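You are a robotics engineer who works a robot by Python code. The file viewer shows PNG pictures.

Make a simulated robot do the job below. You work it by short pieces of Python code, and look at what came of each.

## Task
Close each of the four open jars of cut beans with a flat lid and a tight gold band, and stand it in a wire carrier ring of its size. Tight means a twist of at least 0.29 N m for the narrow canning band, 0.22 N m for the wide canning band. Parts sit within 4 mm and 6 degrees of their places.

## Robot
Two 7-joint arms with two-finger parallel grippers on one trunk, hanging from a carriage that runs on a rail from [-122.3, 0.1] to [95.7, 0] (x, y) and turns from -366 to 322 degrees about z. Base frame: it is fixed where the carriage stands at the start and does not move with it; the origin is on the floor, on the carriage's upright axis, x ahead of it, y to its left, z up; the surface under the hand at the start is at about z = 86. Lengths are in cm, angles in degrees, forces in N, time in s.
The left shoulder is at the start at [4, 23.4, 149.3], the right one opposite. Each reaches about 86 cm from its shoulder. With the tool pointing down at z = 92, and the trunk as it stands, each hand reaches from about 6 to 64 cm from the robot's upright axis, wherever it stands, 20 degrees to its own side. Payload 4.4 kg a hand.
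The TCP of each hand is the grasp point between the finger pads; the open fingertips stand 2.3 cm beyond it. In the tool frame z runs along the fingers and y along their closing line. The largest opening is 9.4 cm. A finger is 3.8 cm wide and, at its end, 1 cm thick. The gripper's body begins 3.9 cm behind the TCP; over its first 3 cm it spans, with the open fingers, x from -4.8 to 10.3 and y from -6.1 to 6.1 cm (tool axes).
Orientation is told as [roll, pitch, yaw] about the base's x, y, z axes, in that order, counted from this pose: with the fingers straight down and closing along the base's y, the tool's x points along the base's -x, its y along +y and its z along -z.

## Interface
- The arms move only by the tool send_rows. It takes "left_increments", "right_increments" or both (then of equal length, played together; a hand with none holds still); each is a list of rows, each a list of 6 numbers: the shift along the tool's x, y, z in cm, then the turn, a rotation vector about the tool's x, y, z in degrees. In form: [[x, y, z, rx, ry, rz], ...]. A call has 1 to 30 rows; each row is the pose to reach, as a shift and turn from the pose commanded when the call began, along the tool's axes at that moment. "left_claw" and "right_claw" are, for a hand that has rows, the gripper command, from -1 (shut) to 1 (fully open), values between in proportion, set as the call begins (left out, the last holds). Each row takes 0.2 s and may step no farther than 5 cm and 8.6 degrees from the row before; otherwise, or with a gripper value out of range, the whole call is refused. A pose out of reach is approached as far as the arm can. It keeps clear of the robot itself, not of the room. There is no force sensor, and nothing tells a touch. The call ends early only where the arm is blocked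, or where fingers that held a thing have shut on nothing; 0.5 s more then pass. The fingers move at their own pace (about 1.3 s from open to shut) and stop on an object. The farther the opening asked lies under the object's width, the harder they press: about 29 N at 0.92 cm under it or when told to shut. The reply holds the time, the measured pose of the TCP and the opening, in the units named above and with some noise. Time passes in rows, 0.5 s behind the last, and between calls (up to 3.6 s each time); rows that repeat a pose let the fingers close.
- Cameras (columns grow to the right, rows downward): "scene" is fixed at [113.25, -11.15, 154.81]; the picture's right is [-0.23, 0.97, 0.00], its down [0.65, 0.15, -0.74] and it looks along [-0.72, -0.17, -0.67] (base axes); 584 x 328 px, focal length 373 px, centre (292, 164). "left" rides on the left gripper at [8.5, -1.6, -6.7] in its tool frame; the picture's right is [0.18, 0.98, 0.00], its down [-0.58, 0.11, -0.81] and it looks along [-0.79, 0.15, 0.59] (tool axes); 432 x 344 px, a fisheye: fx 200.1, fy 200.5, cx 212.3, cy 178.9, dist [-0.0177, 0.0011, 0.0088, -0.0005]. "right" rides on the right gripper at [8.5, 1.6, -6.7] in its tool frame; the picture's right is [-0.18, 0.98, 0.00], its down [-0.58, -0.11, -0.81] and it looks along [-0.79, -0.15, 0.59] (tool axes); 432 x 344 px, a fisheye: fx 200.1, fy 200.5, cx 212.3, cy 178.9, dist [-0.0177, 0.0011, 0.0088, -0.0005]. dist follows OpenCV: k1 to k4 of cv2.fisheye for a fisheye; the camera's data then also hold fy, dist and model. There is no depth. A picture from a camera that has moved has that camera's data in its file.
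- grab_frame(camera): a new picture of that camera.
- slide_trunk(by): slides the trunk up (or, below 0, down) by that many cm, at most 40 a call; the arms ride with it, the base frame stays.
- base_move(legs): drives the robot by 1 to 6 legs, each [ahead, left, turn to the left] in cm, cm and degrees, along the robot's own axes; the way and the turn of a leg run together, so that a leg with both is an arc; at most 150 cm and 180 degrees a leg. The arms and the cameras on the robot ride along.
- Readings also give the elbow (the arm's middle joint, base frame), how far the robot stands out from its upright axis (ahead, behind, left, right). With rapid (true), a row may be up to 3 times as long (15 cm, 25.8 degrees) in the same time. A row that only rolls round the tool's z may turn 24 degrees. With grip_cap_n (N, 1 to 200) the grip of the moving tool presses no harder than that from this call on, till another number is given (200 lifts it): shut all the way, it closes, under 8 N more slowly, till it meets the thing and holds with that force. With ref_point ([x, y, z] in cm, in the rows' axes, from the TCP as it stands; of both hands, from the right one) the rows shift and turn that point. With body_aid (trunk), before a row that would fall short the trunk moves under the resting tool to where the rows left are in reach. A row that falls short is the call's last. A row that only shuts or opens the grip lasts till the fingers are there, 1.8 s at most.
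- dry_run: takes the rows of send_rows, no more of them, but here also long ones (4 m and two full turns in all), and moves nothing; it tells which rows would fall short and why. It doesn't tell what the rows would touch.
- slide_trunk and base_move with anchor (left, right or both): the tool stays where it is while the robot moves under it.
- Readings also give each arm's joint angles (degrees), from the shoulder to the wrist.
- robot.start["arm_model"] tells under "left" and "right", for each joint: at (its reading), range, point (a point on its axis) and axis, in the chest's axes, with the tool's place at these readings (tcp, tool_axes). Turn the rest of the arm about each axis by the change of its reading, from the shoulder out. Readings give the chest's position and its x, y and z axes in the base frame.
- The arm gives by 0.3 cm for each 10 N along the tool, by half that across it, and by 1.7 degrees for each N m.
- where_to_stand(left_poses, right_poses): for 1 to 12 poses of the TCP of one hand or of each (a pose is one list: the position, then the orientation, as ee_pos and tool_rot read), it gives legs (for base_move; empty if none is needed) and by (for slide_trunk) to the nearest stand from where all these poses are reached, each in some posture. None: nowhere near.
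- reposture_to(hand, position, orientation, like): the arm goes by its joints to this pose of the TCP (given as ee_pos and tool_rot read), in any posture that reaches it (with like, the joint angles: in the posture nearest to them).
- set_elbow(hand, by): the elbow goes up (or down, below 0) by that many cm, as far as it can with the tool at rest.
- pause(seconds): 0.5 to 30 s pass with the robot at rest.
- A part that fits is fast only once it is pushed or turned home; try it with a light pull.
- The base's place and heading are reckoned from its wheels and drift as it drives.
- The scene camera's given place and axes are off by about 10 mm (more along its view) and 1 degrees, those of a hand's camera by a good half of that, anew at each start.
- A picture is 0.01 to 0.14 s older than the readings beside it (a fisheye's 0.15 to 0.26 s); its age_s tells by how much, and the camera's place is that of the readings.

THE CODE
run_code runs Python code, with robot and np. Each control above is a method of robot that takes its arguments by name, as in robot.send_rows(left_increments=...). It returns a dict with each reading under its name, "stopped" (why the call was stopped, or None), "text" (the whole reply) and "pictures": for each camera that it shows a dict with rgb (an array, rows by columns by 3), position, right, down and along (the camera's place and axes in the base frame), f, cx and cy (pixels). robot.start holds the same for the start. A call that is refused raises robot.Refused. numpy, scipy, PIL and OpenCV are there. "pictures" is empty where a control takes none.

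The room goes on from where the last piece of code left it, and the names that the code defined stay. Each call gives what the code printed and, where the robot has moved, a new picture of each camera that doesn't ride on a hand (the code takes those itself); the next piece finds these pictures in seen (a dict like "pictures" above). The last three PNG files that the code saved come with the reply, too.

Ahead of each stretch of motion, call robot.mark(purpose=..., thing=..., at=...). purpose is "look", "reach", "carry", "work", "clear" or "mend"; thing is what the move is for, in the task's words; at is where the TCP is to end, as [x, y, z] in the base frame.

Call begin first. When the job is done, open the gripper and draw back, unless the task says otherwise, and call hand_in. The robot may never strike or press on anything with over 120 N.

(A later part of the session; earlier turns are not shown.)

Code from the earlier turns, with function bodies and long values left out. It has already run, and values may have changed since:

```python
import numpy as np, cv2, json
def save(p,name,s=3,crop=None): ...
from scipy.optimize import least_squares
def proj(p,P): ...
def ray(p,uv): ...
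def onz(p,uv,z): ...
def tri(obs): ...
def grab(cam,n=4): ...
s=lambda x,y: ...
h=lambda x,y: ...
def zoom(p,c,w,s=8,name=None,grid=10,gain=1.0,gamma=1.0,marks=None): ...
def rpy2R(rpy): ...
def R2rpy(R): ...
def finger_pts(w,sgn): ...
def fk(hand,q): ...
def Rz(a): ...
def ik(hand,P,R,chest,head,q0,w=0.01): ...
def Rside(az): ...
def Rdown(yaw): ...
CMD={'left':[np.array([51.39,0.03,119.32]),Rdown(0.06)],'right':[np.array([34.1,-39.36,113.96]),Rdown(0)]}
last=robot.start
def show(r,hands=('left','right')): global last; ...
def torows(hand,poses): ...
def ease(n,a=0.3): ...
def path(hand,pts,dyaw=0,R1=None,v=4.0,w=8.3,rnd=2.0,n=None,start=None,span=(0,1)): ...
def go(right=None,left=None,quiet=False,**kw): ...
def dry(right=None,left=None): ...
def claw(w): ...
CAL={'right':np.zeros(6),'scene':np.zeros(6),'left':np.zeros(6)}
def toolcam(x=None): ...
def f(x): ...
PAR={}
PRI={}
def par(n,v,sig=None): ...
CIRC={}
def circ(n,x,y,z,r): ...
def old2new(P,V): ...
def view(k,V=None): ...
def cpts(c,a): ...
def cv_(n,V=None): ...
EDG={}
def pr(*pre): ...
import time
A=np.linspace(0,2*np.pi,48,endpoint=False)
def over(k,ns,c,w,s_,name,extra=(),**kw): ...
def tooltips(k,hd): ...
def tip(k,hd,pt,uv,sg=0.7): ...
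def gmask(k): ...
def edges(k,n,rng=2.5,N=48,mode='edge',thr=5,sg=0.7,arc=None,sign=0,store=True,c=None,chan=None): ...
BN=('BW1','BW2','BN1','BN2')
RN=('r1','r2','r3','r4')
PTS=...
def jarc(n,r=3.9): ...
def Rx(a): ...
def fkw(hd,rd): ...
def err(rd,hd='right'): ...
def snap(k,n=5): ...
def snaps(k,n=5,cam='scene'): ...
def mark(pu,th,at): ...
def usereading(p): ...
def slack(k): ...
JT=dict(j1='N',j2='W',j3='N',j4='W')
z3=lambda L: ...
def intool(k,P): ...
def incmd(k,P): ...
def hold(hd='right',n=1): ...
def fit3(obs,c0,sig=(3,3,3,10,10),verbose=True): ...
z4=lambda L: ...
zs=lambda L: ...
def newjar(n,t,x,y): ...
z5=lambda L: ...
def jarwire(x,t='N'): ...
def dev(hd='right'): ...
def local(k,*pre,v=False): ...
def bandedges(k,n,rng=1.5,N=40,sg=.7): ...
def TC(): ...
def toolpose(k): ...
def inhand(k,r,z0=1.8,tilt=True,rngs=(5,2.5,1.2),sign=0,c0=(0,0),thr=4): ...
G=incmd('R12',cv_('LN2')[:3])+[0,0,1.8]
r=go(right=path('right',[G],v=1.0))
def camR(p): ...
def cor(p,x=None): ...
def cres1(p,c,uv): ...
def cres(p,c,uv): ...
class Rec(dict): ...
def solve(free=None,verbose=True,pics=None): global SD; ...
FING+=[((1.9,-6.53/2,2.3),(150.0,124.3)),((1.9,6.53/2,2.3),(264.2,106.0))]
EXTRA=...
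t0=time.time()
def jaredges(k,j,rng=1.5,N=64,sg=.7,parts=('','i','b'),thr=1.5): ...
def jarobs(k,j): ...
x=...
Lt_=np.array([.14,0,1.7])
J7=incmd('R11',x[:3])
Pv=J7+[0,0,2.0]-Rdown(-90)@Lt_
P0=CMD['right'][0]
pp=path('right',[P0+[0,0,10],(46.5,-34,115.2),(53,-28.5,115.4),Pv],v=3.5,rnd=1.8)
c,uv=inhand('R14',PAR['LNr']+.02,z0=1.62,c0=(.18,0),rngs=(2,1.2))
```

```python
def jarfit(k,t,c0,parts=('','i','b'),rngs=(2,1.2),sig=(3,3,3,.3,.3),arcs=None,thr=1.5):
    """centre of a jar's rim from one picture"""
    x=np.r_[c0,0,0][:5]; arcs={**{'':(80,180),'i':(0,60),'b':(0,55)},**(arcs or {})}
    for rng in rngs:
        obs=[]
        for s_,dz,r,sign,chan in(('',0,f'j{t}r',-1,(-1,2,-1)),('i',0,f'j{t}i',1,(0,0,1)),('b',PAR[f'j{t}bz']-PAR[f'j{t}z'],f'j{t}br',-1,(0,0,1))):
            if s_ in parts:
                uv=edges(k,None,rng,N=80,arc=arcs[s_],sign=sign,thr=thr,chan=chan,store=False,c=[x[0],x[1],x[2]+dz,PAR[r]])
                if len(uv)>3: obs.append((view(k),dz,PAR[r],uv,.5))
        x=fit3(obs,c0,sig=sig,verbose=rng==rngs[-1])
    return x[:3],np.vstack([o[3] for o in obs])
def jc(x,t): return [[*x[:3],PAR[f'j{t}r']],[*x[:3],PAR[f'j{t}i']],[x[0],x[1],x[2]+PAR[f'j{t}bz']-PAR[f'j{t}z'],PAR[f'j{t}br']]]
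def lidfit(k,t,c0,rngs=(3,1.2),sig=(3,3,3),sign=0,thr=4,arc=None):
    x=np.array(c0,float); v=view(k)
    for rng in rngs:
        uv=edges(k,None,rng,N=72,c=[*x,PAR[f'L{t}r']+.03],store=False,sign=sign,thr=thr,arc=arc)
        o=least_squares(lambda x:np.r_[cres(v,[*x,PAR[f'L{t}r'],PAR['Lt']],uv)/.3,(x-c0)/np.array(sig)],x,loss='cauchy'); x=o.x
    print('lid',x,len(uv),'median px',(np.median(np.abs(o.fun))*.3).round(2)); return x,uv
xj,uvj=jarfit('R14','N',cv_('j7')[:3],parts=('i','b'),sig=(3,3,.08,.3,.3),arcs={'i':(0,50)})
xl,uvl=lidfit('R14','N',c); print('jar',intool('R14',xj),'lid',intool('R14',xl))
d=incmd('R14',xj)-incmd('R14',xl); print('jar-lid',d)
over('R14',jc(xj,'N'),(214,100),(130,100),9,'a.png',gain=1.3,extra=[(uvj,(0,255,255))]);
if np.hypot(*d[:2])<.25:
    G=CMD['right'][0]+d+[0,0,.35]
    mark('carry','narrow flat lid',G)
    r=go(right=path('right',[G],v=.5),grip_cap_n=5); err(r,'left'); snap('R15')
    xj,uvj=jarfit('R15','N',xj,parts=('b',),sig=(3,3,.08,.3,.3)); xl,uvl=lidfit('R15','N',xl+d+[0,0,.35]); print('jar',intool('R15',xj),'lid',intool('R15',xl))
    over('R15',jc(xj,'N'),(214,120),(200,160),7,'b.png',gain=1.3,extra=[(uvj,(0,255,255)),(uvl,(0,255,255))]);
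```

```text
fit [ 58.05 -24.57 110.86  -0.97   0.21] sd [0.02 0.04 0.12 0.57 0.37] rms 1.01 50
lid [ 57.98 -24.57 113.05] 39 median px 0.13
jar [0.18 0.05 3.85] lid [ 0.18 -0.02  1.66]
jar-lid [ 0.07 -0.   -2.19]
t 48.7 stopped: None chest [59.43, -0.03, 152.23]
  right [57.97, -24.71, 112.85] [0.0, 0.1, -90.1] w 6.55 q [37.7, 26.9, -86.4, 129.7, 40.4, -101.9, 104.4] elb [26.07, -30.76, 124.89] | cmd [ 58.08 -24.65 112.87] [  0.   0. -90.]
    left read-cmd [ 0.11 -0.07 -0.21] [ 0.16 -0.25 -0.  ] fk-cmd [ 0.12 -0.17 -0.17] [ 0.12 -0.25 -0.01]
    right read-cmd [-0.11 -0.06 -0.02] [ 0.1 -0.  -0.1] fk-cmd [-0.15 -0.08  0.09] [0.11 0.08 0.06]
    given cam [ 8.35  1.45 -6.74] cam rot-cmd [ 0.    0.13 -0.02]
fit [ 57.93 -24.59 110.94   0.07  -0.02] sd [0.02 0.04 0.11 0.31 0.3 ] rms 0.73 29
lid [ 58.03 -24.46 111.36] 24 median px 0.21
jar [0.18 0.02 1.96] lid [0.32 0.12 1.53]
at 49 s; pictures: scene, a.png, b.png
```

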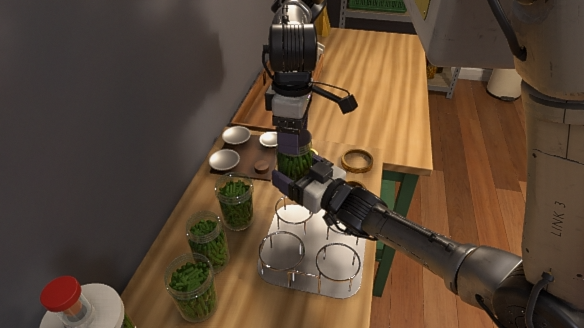

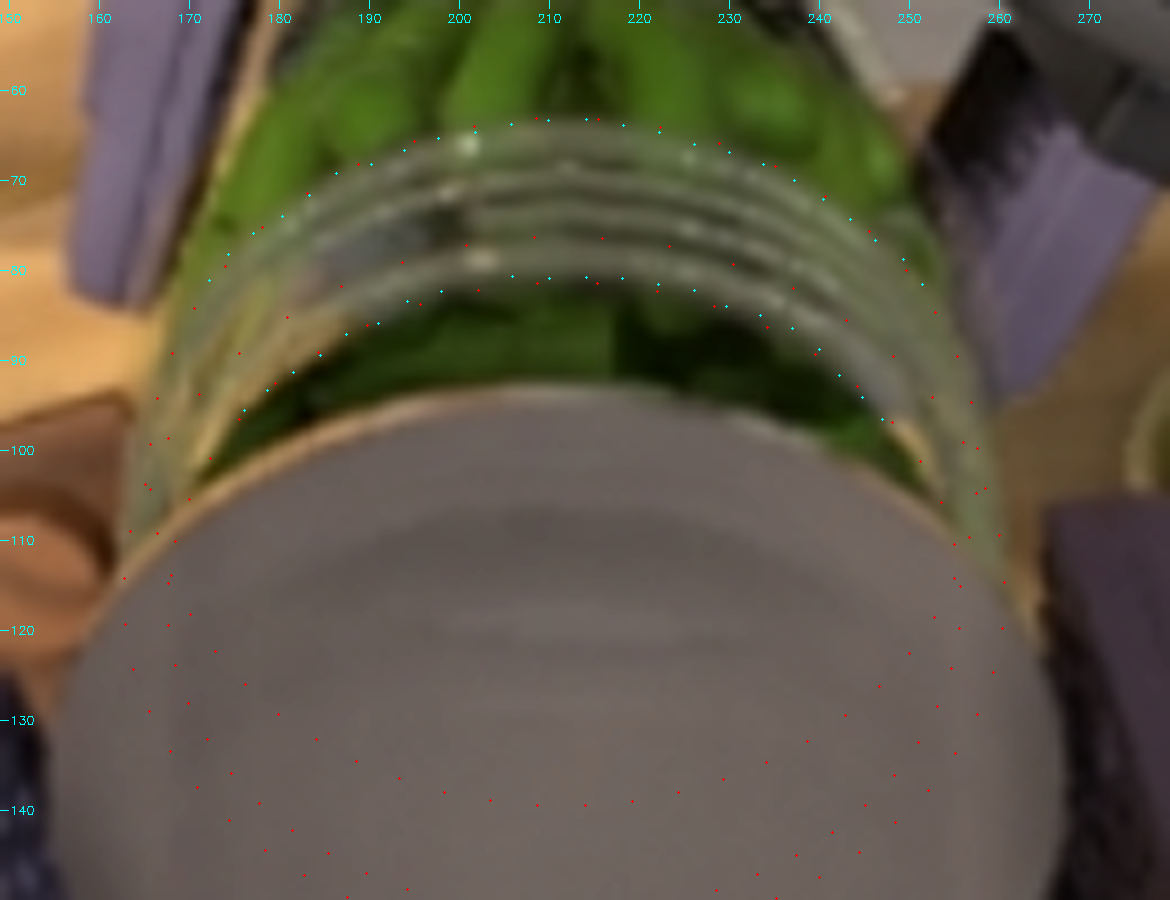

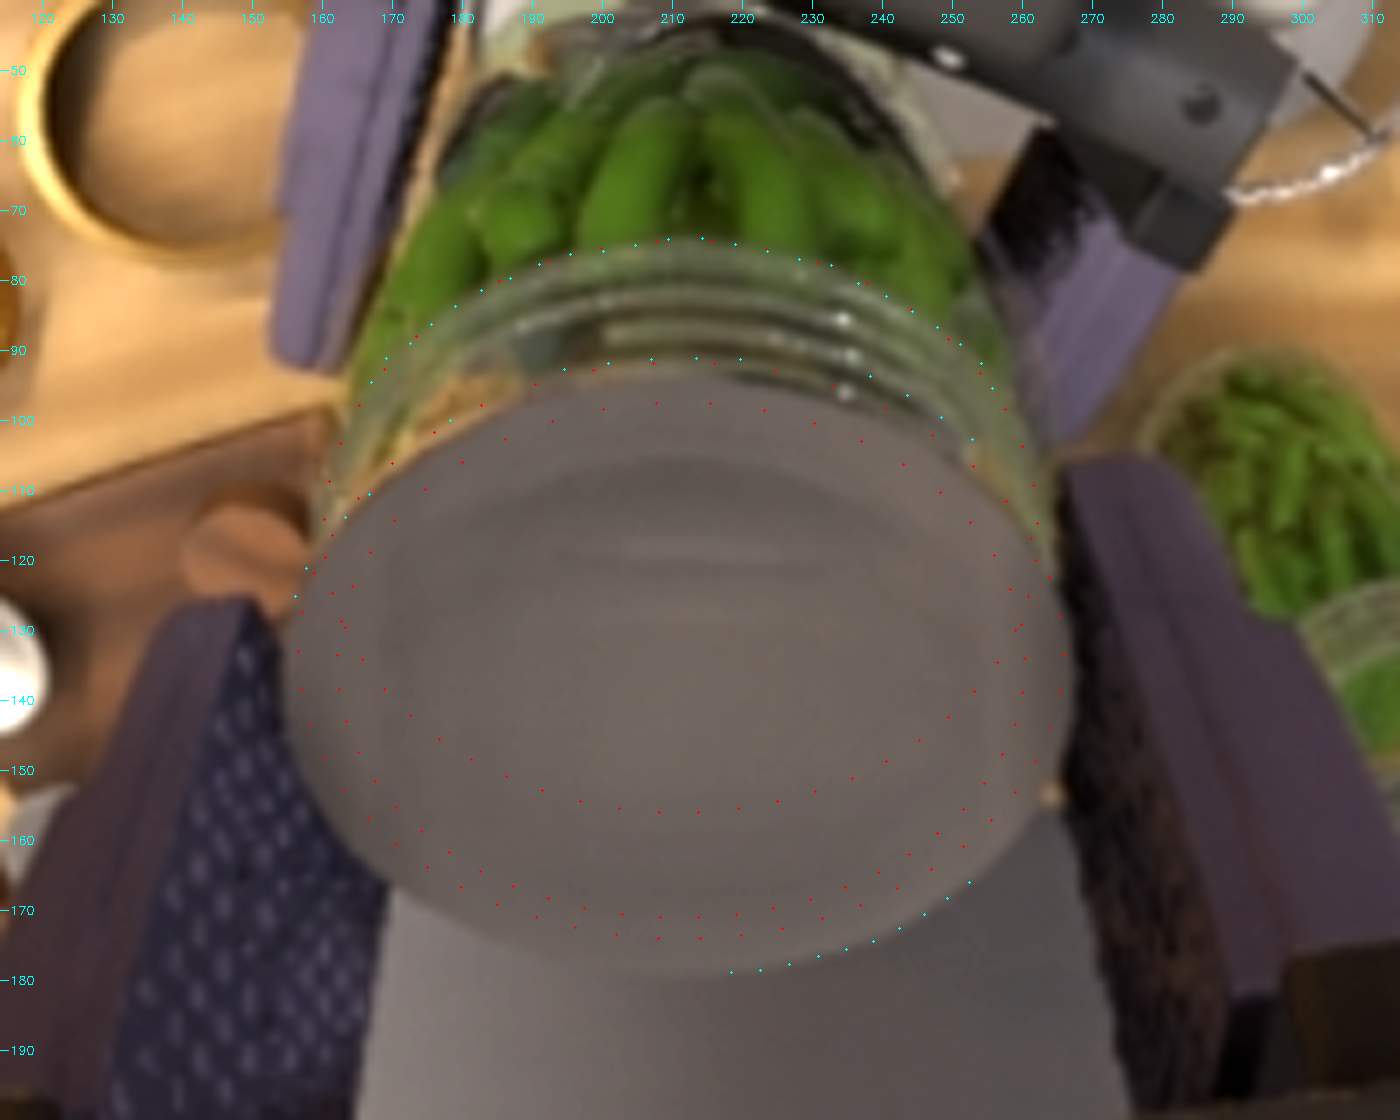

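```python
P0=CMD['right'][0].copy()
mark('clear','narrow flat lid',P0+[0,0,2.8])
go(right=hold(),right_claw=1,grip_cap_n=200)
go(right=path('right',[P0+[0,0,2.8]],dyaw=20,v=1.2)); snap('R16'); snaps('S16')
xl,uvl=lidfit('R16','N',xj+[0,0,.1],rngs=(4,2,1.2)); 
xj2,uvj=jarfit('R16','N',xl-[0,0,.1],parts=('b',),sig=(3,3,.02,.1,.1),rngs=(3,1.2)); print('lid-jar',xl-xj2)
over('R16',[[*xl,PAR['LNr']],jc(xj2,'N')[2]],(214,100),(160,130),8,'a.png',gain=1.3,extra=[(uvj,(0,255,255)),(uvl,(0,255,255))]);
over('S16',[[*xl,PAR['LNr']]],(298,160),(80,80),10,'b.png');
```

```text
t 50.3 stopped: None chest [59.43, -0.04, 152.23]
  right [58.05, -24.72, 112.76] [0.0, 0.2, -90.0] w 9.4 q [37.6, 26.8, -86.4, 129.5, 40.4, -101.8, 104.4] elb [26.51, -30.75, 124.67] | cmd [ 58.08 -24.65 112.87] [  0.   0. -90.]
t 51.4 stopped: None chest [59.43, -0.04, 152.23]
  right [58.02, -24.86, 115.64] [-0.1, 0.0, -70.0] w 9.4 q [43.5, 26.2, -88.5, 132.9, 45.5, -102.7, 89.5] elb [26.74, -33.31, 127.13] | cmd [ 58.08 -24.65 115.67] [  0.   0. -70.]
    right read-cmd [-0.06 -0.21 -0.03] [-0.03  0.09 -0.  ] fk-cmd [ 0.02 -0.15  0.13] [-0.03 -0.13  0.07]
    given cam [ 8.58  1.43 -6.68] cam rot-cmd [-0.11 -0.    0.  ]
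lid [ 57.87 -24.62 111.36] 66 median px 0.17
fit [ 57.91 -24.55 111.27   0.01   0.  ] sd [0.02 0.01 0.02 0.1  0.1 ] rms 0.67 30
lid-jar [-0.04 -0.07  0.1 ]
at 51 s; pictures: scene, a.png, b.png
```

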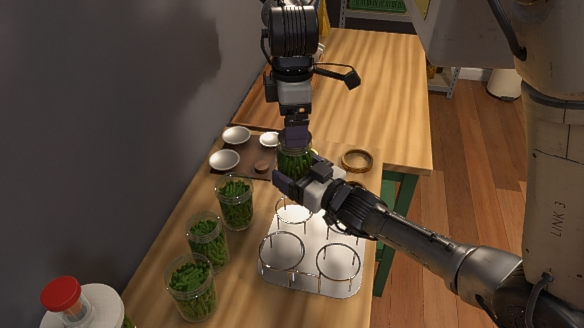

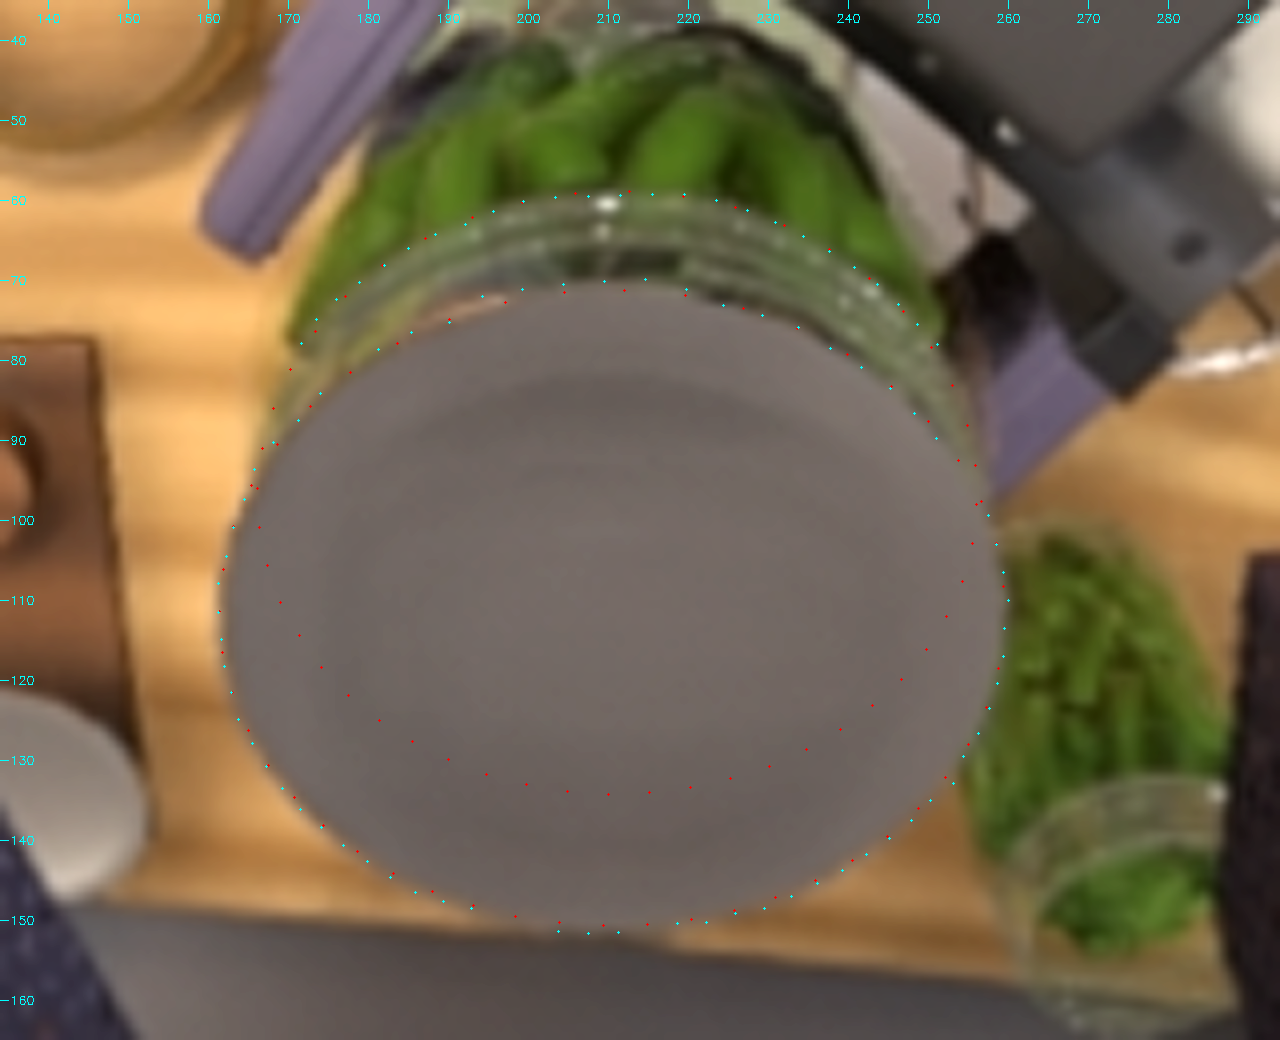

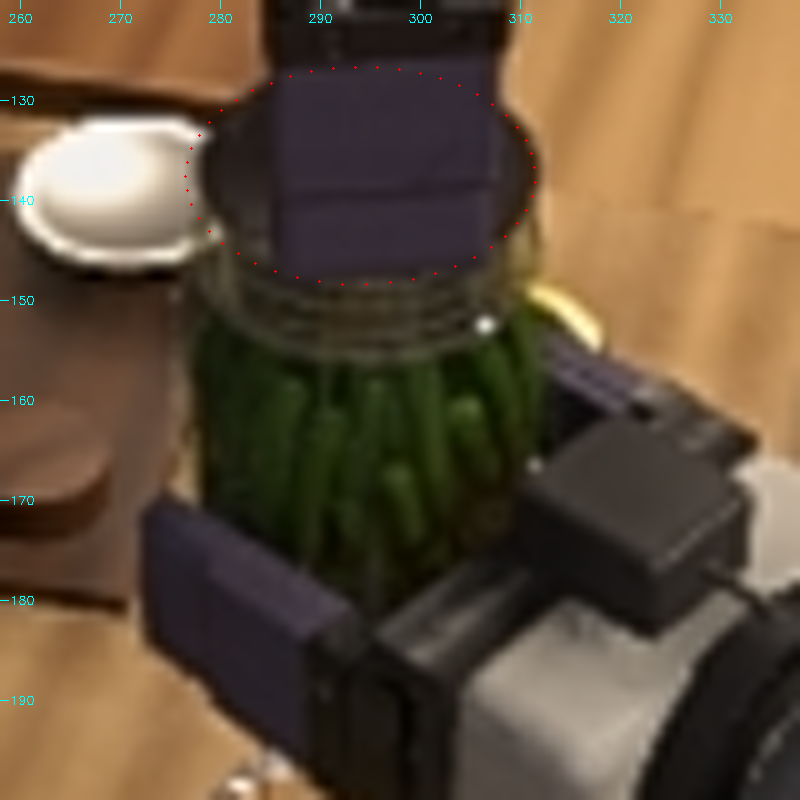

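```python
LID1=xl.copy()
Bc=np.array(cv_('BN1')[:3])
pp=path('right',[(46,-26,115),(Bc[0]+1,Bc[1],104),Bc+[0,0,4.2]],dyaw=115); dry(right=pp)
mark('reach','narrow gold band',Bc+[0,0,.95])
go(right=pp); snap('R17')
over('R17',[n+s_ for n in BN for s_ in('','i','b')]+list(RN),(216,130),(432,260),3.5,'a.png');
```

```text
dry [16] every row is in reach
t 55.1 stopped: None chest [59.42, -0.04, 152.21]
  right [35.59, -26.6, 91.61] [0.2, -0.1, 44.9] w 9.4 q [48.3, 46.7, -125.6, 103.5, 27.4, -45.6, -31.1] elb [14.77, -30.44, 132.33] | cmd [ 35.52 -26.58  91.49] [ 0.  0. 45.]
    right read-cmd [ 0.07 -0.02  0.12] [ 0.21  0.07 -0.1 ] fk-cmd [ 0.11 -0.07  0.1 ] [ 0.27  0.   -0.11]
    given cam [ 8.57  1.49 -6.64] cam rot-cmd [ 0.4   0.08 -0.11]
at 55 s; pictures: scene, a.png
```

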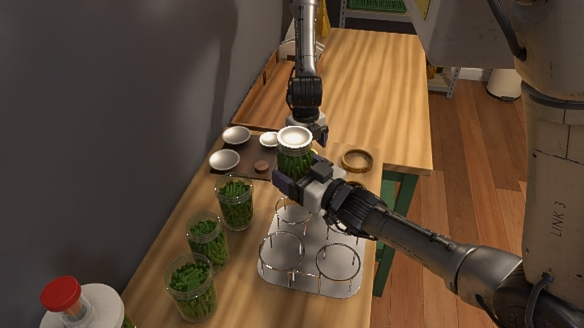

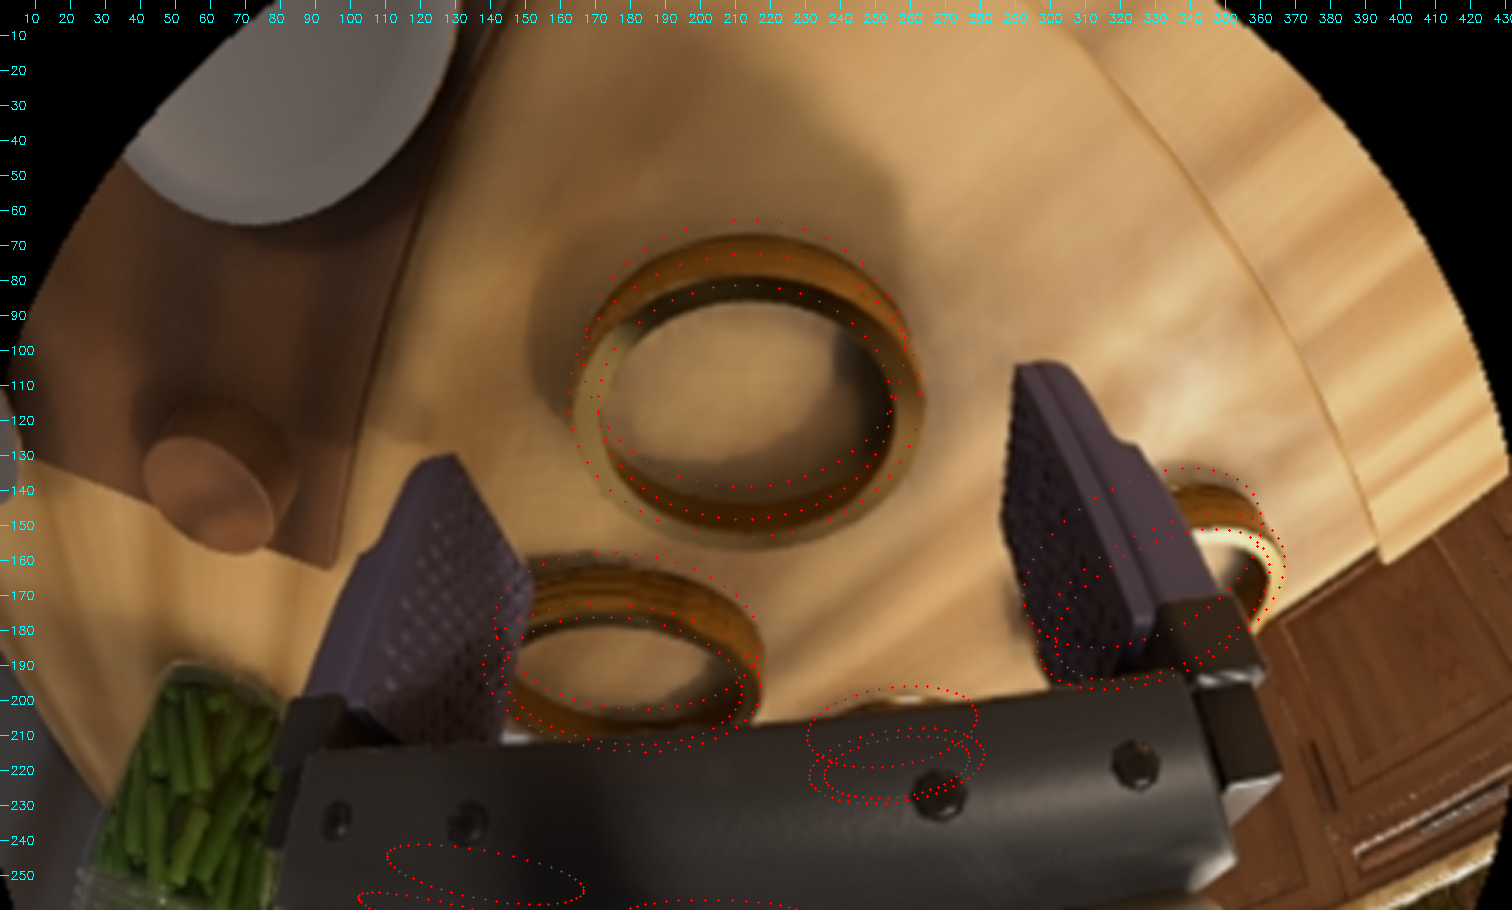

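```python
zz=lambda L:np.array(L)/3.5
EDG['R17','BN1i']=(zz([(750,301),(680,313),(620,360),(601,410),(620,470),(680,520),(750,535),(820,520),(875,475),(896,410),(875,352),(820,315)]),1.)
EDG['R17','BN1b']=(zz([(620,290),(680,248),(750,233),(820,246),(880,290)]),1.)
EDG['R17','BW2b']=(zz([(560,567),(620,566),(690,582),(745,618)]),1.)
EDG['R17','BW1b']=(zz([(1190,483),(1225,487),(1252,505)]),1.)
EDG['R17','LN1']=(zz([(135,172),(190,212),(260,225),(330,207),(400,155),(440,85),(457,20)]),1.)
for i in range(6): PRI[f'R17d{i}']=(0,.5)
local('R17'); pr('R17')
for n in('BN1','BW2','BW1'): bandedges('R17',n,1.5,N=64,sg=.5)
edges('R17','LN1',1.5,N=48,sign=-1,sg=.5,chan=(0,.2,.8)); local('R17'); pr('R17')
for i in range(6): PRI[f'R17d{i}']=(0,.1)
EDG['R16','LID1']=(uvl,.5); [par('LID1'+a,v,1) for a,v in zip('xyz',LID1)]; CIRC['LID1']=('LID1x','LID1y','LID1z','LNr','Lt')
solve(); pr('right','L','tz','jN','BN','BW');
for k in('R2','R3','R7','R8','R9','R11','R12','R13','R17'): pr(k+'d')
print('finger res',(proj(TC(),[f[0] for f in FING])-[f[1] for f in FING]).ravel(),TC()['position'])
print(intool('R17',cv_('BN1')[:3]),incmd('R17',cv_('BN1')[:3]))
over('R17',[n+s_ for n in BN for s_ in('','i','b')]+['LN1'],(200,110),(340,220),4.5,'a.png');
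```

```text
R17d0=-0.12(0.07)  R17d1=-0.18(0.09)  R17d2=-0.16(0.08)  R17d3=-0.25(0.33)  R17d4=0.12(0.34)  R17d5=0.06(0.23)
R17d0=-0.15(0.02)  R17d1=-0.23(0.02)  R17d2=-0.23(0.02)  R17d3=-0.07(0.09)  R17d4=-0.13(0.09)  R17d5=0.28(0.06)
rms 0.68 2507 it 3
right0=0.02(0.02)  right1=0.40(0.03)  right2=0.27(0.04)  right3=0.25(0.08)  right4=0.13(0.10)  right5=0.33(0.08)  LW1x=32.34(0.06)  LW1y=-47.76(0.06)  LN1x=31.94(0.05)  LN1y=-37.43(0.05)  LW2x=43.29(0.05)  LW2y=-47.34(0.05)  LN2x=42.92(0.04)  LN2y=-37.01(0.04)  BN1x=35.56(0.05)  BN1y=-26.52(0.05)  BW1x=33.73(0.07)  BW1y=-12.39(0.06)  BW2x=46.01(0.05)  BW2y=-24.01(0.04)  BN2x=45.75(0.07)  BN2y=-12.43(0.05)  LWz=88.50(0.06)  LNz=88.49(0.06)  LWr=4.10(0.01)  LNr=3.33(0.01)  BWz=87.39(0.06)  BNz=87.41(0.06)  BWr=4.29(0.01)  BNr=3.45(0.01)  BWi=3.70(0.01)  BNi=2.86(0.01)  jNz=98.23(0.07)  jNr=3.24(0.02)  tz=85.65(0.06)  jNi=2.91(0.02)  jNbz=96.36(0.10)  jNbr=3.39(0.04)  jNci=3.10  Lt=0.11(0.02)  LN2hx=42.87(0.05)  LID1x=57.85(0.10)  LID1y=-24.58(0.11)  LID1z=111.41(0.11)
R2d0=0.12(0.06)  R2d1=0.02(0.06)  R2d2=0.08(0.05)  R2d3=-0.00(0.08)  R2d4=-0.01(0.08)  R2d5=0.18(0.07)
R3d0=-0.14(0.05)  R3d1=0.07(0.05)  R3d2=0.06(0.05)  R3d3=0.06(0.09)  R3d4=-0.06(0.07)  R3d5=-0.04(0.08)
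R7d0=-0.02(0.05)  R7d1=0.09(0.05)  R7d2=0.04(0.05)  R7d3=-0.03(0.09)  R7d4=-0.08(0.07)  R7d5=-0.02(0.09)
R8d0=-0.12(0.05)  R8d1=0.08(0.05)  R8d2=-0.05(0.05)  R8d3=-0.01(0.09)  R8d4=0.02(0.07)  R8d5=-0.02(0.09)
R9d0=-0.02(0.06)  R9d1=0.05(0.06)  R9d2=0.01(0.06)  R9d3=0.02(0.09)  R9d4=0.04(0.08)  R9d5=0.02(0.07)
R11d0=0.16(0.07)  R11d1=0.04(0.06)  R11d2=0.03(0.07)  R11d3=-0.04(0.08)  R11d4=-0.13(0.08)  R11d5=0.01(0.08)
R12d0=0.07(0.04)  R12d1=0.04(0.04)  R12d2=-0.04(0.04)  R12d3=0.03(0.09)  R12d4=-0.05(0.08)  R12d5=-0.02(0.07)
R13d0=0.01(0.06)  R13d1=-0.11(0.04)  R13d2=-0.01(0.05)  R13d3=0.06(0.09)  R13d4=-0.01(0.07)  R13d5=-0.15(0.08)
R17d0=-0.08(0.06)  R17d1=-0.10(0.06)  R17d2=-0.14(0.04)  R17d3=-0.11(0.08)  R17d4=-0.04(0.08)  R17d5=0.08(0.07)
finger res [ 0.32  0.02  0.9   1.32 -0.98 -0.01 -1.31  0.78  0.65 -0.06  0.03 -0.11] [ 8.05  1.52 -6.84]
[-0.19  0.13  4.03] [ 35.56 -26.35  87.46]
at 55 s; pictures: a.png
```

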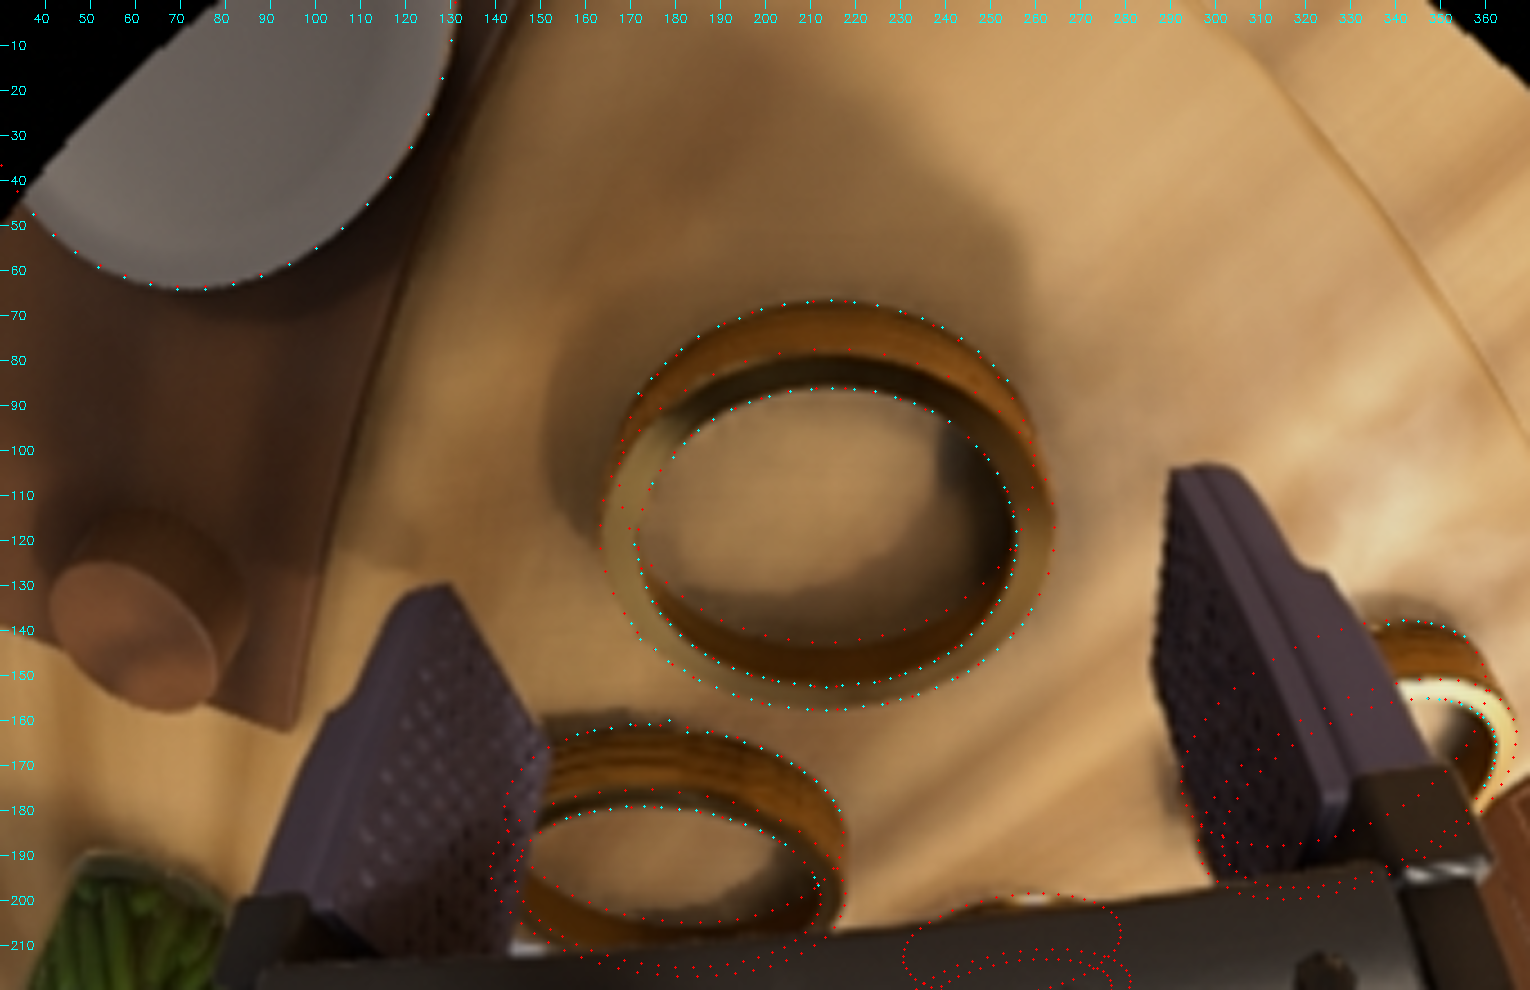

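```python
def bandfit(k,t,c0,rngs=(3,1.2),sig=(3,3,3,.2,.2),parts=('','i','b'),tilt=False):
    x=np.r_[c0,0,0][:5]
    for rng in rngs:
        obs=[]
        for s_,dz,r,arc in(('',0,f'B{t}r',(105,180)),('i',0,f'B{t}i',None),('b',PAR['tz']-PAR[f'B{t}z'],f'B{t}r',(0,60))):
            if s_ in parts:
                uv=edges(k,None,rng,N=72,arc=arc,thr=3.5,store=False,c=[x[0],x[1],x[2]+dz,PAR[r]])
                if len(uv)>3: obs.append((view(k),dz,PAR[r],uv,.4))
        x=fit3(obs,c0,sig=sig,verbose=rng==rngs[-1])
    if tilt: fit3(obs,c0)
    return x[:3],np.vstack([o[3] for o in obs])
def bc(x,t): return [[*x[:3],PAR[f'B{t}r']],[*x[:3],PAR[f'B{t}i']],[x[0],x[1],x[2]+PAR['tz']-PAR[f'B{t}z'],PAR[f'B{t}r']]]
def fromtool(k,p): t,R=toolpose(k); return t+R@np.array(p)
G=incmd('R17',cv_('BN1')[:3])+[0,0,1.0]
mark('reach','narrow gold band',G)
r=go(right=path('right',[G],v=1.0)); err(r)
if dev()<0.35: go(right=hold(),right_claw=-1,grip_cap_n=14)
snap('R18'); xb,uv=bandfit('R18','N',fromtool('R18',(0,0,1)),tilt=True); Bt=intool('R18',xb); print(Bt)
over('R18',bc(xb,'N'),(214,130),(200,160),7,'a.png',gain=1.3,extra=[(uv,(0,255,255))]); print(last['text'])
```

```text
t 56.3 stopped: None chest [59.43, -0.03, 152.21]
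  right [35.59, -26.28, 88.47] [0.2, -0.2, 44.8] w 9.4 q [44.9, 43.8, -124.9, 97.0, 26.6, -42.4, -30.7] elb [16.32, -29.99, 130.37] | cmd [ 35.56 -26.35  88.46] [ 0.  0. 45.]
    right read-cmd [0.03 0.07 0.01] [ 0.28 -0.   -0.2 ] fk-cmd [ 0.05  0.03 -0.03] [ 0.27 -0.01 -0.2 ]
t 57.9 stopped: None chest [59.43, -0.04, 152.21]
  right [35.55, -26.29, 88.49] [0.2, -0.2, 44.8] w 7.08 q [44.9, 43.9, -124.9, 97.1, 26.7, -42.3, -30.8] elb [15.71, -29.88, 130.82] | cmd [ 35.56 -26.35  88.46] [ 0.  0. 45.]
    right read-cmd [-0.01  0.06  0.03] [ 0.28 -0.   -0.2 ] fk-cmd [0.02 0.08 0.01] [ 0.41 -0.09 -0.22]
    given cam [ 8.64  1.66 -6.64] cam rot-cmd [ 0.44 -0.04 -0.22]
fit [ 35.49 -26.32  87.58   0.21   0.01] sd [0.01 0.01 0.01 0.16 0.13] rms 0.8 109
fit [ 35.49 -26.32  87.57   0.33   0.02] sd [0.01 0.01 0.02 0.19 0.17] rms 0.79 109
[ 0.02 -0.01  0.89]
t: 57.9
left_ee_pos: [58.25, -23.91, 102.86]
left_tool_rot: [55.6, -90.0, -175.5]
left_gripper_width: 7.64
left_joint angles: [-20.9, 11.6, -47.8, 92.7, 25.2, 23.1, -31.6]
left_elbow: [86.29, 11.51, 116.8]
right_ee_pos: [35.55, -26.29, 88.49]
right_tool_rot: [0.2, -0.2, 44.8]
right_gripper_width: 7.08
right_joint angles: [44.9, 43.9, -124.9, 97.1, 26.7, -42.3, -30.8]
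right_elbow: [15.71, -29.88, 130.82]
right joints allow a turn about the tool's z of: [310.0, -160.0]
trunk travel left (down, up): [-73.9, 3.1]
robot x, y, heading: [59.55, 0.05, -81.5]
stands out: [29.9, 15.4, 36.3, 55.9]
chest position: [59.43, -0.04, 152.21]
chest axes: [[0.1514, -0.9885, -0.0002], [0.9885, 0.1514, 0.0001], [0.0, -0.0002, 1.0]]
at 58 s; pictures: scene, a.png
```

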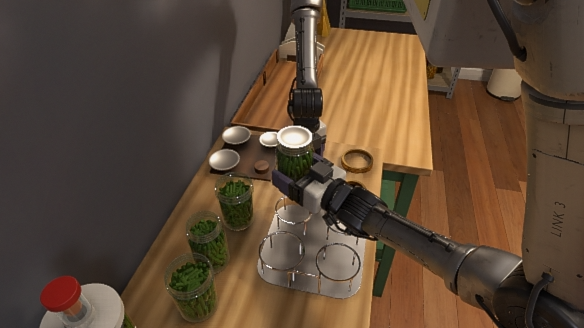

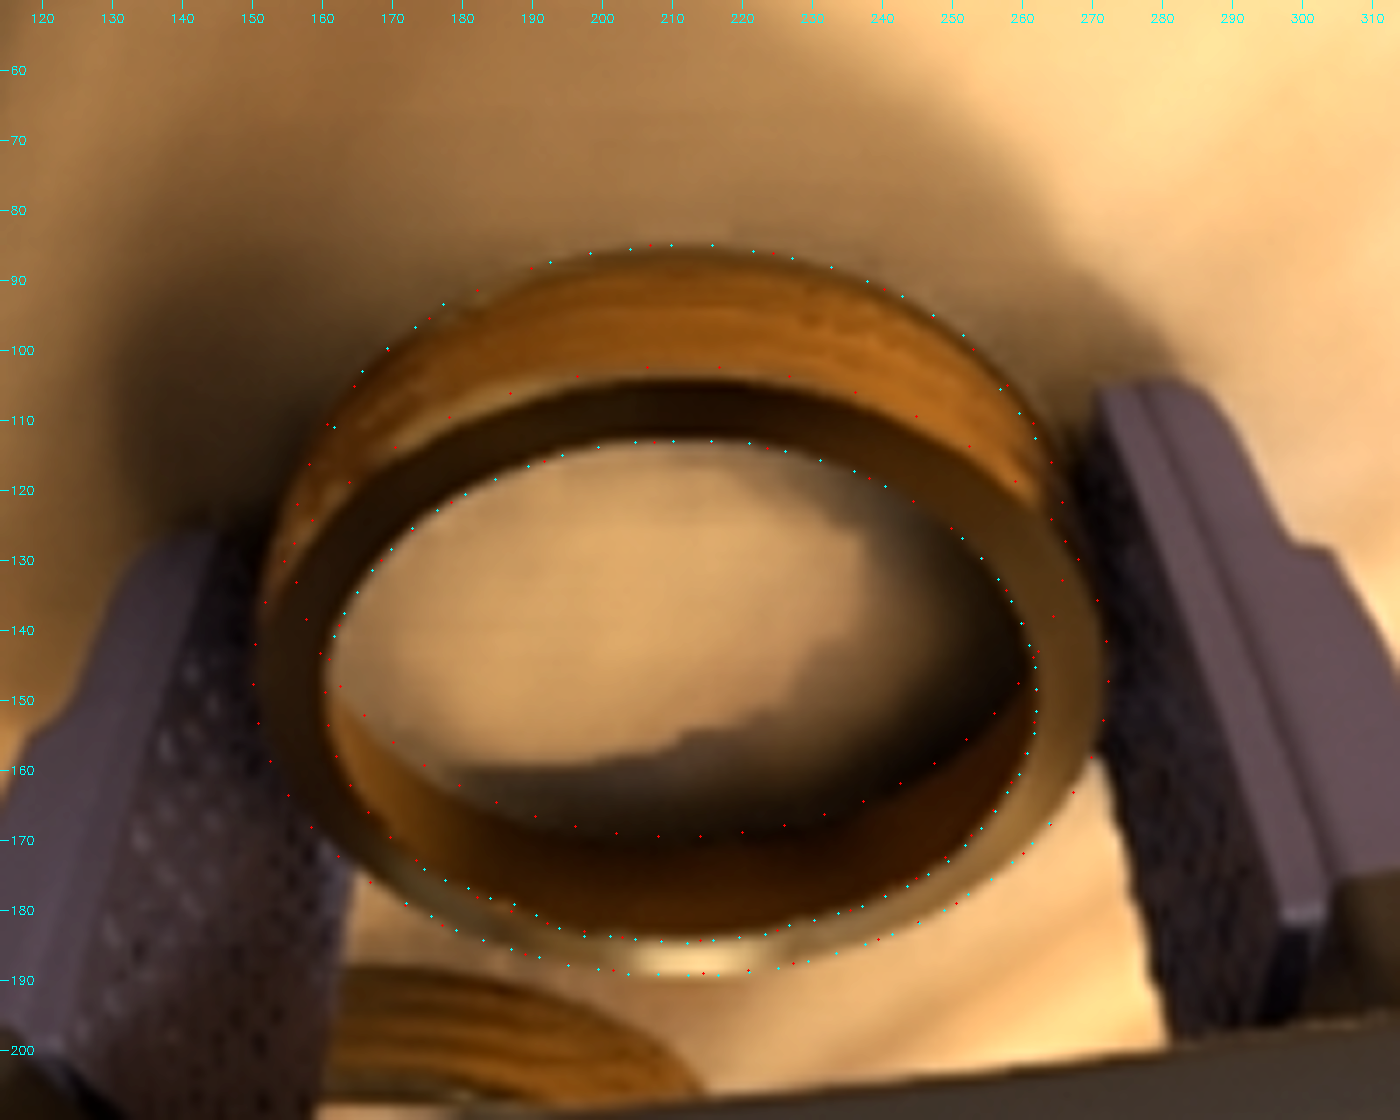

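```python
Lc=incmd('R16',cv_('LID1')[:3]); print(Lc)
Pv=np.array([57.95,-24.5,111.25+1.2+2.65]); P0=CMD['right'][0]
pp=path('right',[P0+[0,0,12],(41,-26,115.8),(50,-25,116),Pv],dyaw=135,v=3.5,span=(.04,.97)); dry(right=pp)
mark('carry','narrow gold band',Pv-[0,0,2])
go(right=pp); snap('R19'); snaps('S19')
xb,uv=bandfit('R19','N',fromtool('R19',Bt),rngs=(1.5,1),tilt=True); print(intool('R19',xb))
over('R19',bc(xb,'N')+['LID1',jc(np.array(cv_('LID1')[:3])-[0,0,.1],'N')[2]],(214,120),(200,160),7,'a.png',gain=1.3,extra=[(uv,(0,255,255))]); print([l for l in last['text'].split('\n') if 'allow' in l])
```

```text
[ 57.97 -24.39 111.41]
dry [19] every row is in reach
t 62.2 stopped: None chest [59.4, -0.02, 152.16]
  right [57.9, -24.46, 114.95] [0.1, -0.1, 179.5] w 7.08 q [75.7, 17.6, -122.1, 132.3, 54.3, -74.5, -137.2] elb [33.44, -43.44, 141.43] | cmd [ 57.95 -24.5  115.1 ] [  0.   0. 180.]
    right read-cmd [-0.05  0.04 -0.15] [-0.1  0.1 -0.5] fk-cmd [-0.09  0.06 -0.28] [-0.    0.16 -0.36]
    given cam [ 8.36  1.79 -6.62] cam rot-cmd [-0.07  0.16 -0.31]
fit [ 57.86 -24.54 114.02  -0.2   -0.12] sd [0.01 0.01 0.01 0.16 0.13] rms 0.68 113
fit [ 57.86 -24.54 114.03  -0.29  -0.18] sd [0.01 0.01 0.01 0.18 0.16] rms 0.67 113
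[ 0.02 -0.    0.88]
["right joints allow a turn about the tool's z of: [350.0, -60.0]"]
at 62 s; pictures: scene, a.png
```

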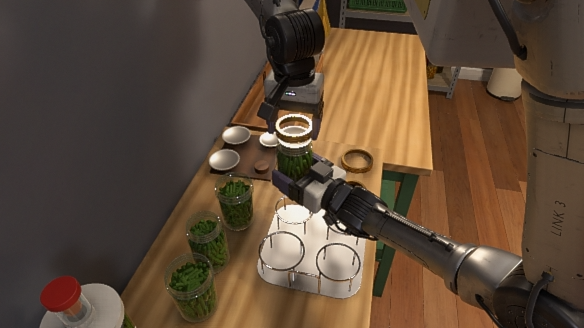

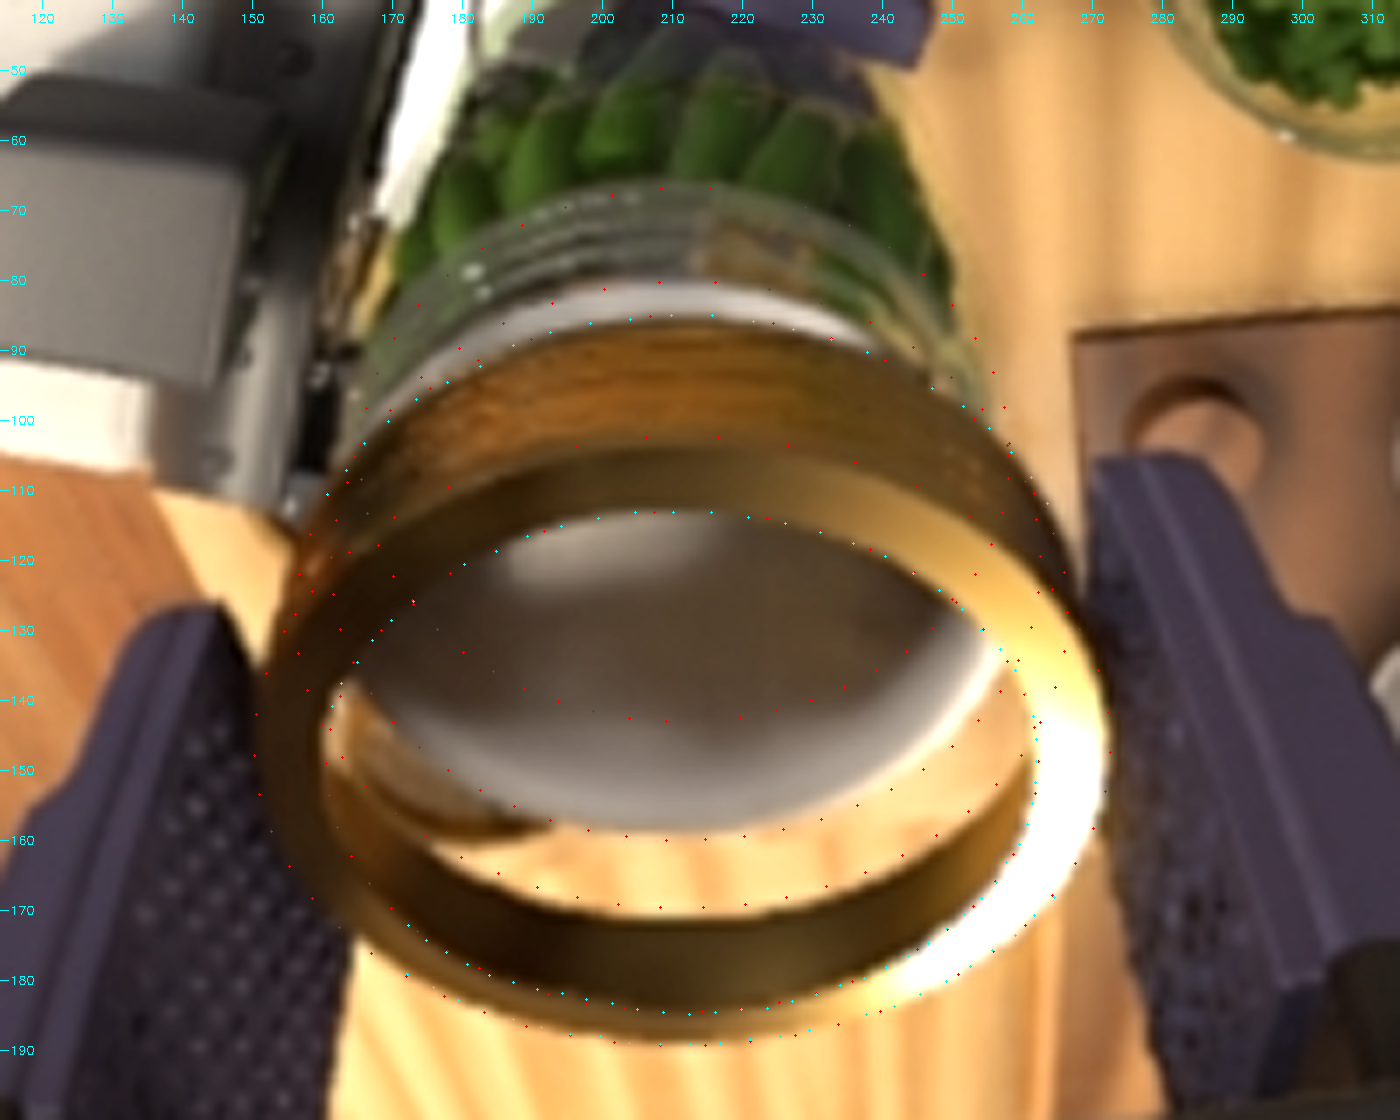

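```python
def bandmask(k,xb,t):
    v=view(k); S=4; m=np.zeros((344*S,432*S),np.uint8); top,inn,bot=bc(xb,t)
    f=lambda c:np.round(proj(v,cpts(c,A))*S).astype(np.int32)
    cv2.fillConvexPoly(m,cv2.convexHull(np.vstack([f(top),f(bot)])),1)
    a=np.zeros_like(m); b=np.zeros_like(m); cv2.fillConvexPoly(a,cv2.convexHull(f(inn)),1); cv2.fillConvexPoly(b,cv2.convexHull(f(bot)),1)
    m[(a&b)>0]=0; m=cv2.dilate(m,cv2.getStructuringElement(cv2.MORPH_ELLIPSE,(17,17)))
    return lambda uv: uv[m[(uv[:,1]*S).astype(int),(uv[:,0]*S).astype(int)]==0]
def lidfit(k,t,c0,rngs=(3,1.2),sig=(3,3,3),sign=0,thr=4,arc=None,keep=None):
    x=np.array(c0,float); c0=x.copy(); v=view(k)
    for rng in rngs:
        uv=edges(k,None,rng,N=96,c=[*x,PAR[f'L{t}r']+.03],store=False,sign=sign,thr=thr,arc=arc)
        if keep: uv=keep(uv)
        o=least_squares(lambda x:np.r_[cres(v,[*x,PAR[f'L{t}r'],PAR['Lt']],uv)/.3,np.repeat((x-c0)/np.array(sig)/3,9)],x,loss='cauchy'); x=o.x
    print('lid',x,len(uv),'median px',(np.median(np.abs(o.fun[:len(uv)]))*.3).round(2)); return x,uv
xl,uvl=lidfit('R19','N',cv_('LID1')[:3],rngs=(2,1.2),keep=bandmask('R19',xb,'N'))
xj,uvj=jarfit('R19','N',xl-[0,0,.25],parts=('b',),sig=(3,3,.02,.1,.1),rngs=(2.5,1.2))
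print('lid',intool('R19',xl),'jar',intool('R19',xj),'band',intool('R19',xb))
over('R19',[[*xl,PAR['LNr']],jc(xj,'N')[2]],(214,120),(200,160),7,'a.png',gain=1.1,extra=[(uvl,(0,255,255)),(uvj,(0,255,255))]);
```

```text
lid [ 57.73 -24.39 111.14] 57 median px 0.18
fit [ 57.82 -24.38 110.9    0.    -0.01] sd [0.01 0.02 0.02 0.1  0.1 ] rms 0.56 29
lid [-0.1  -0.16  3.76] jar [-0.01 -0.16  4.  ] band [ 0.02 -0.    0.88]
at 62 s; pictures: a.png
```

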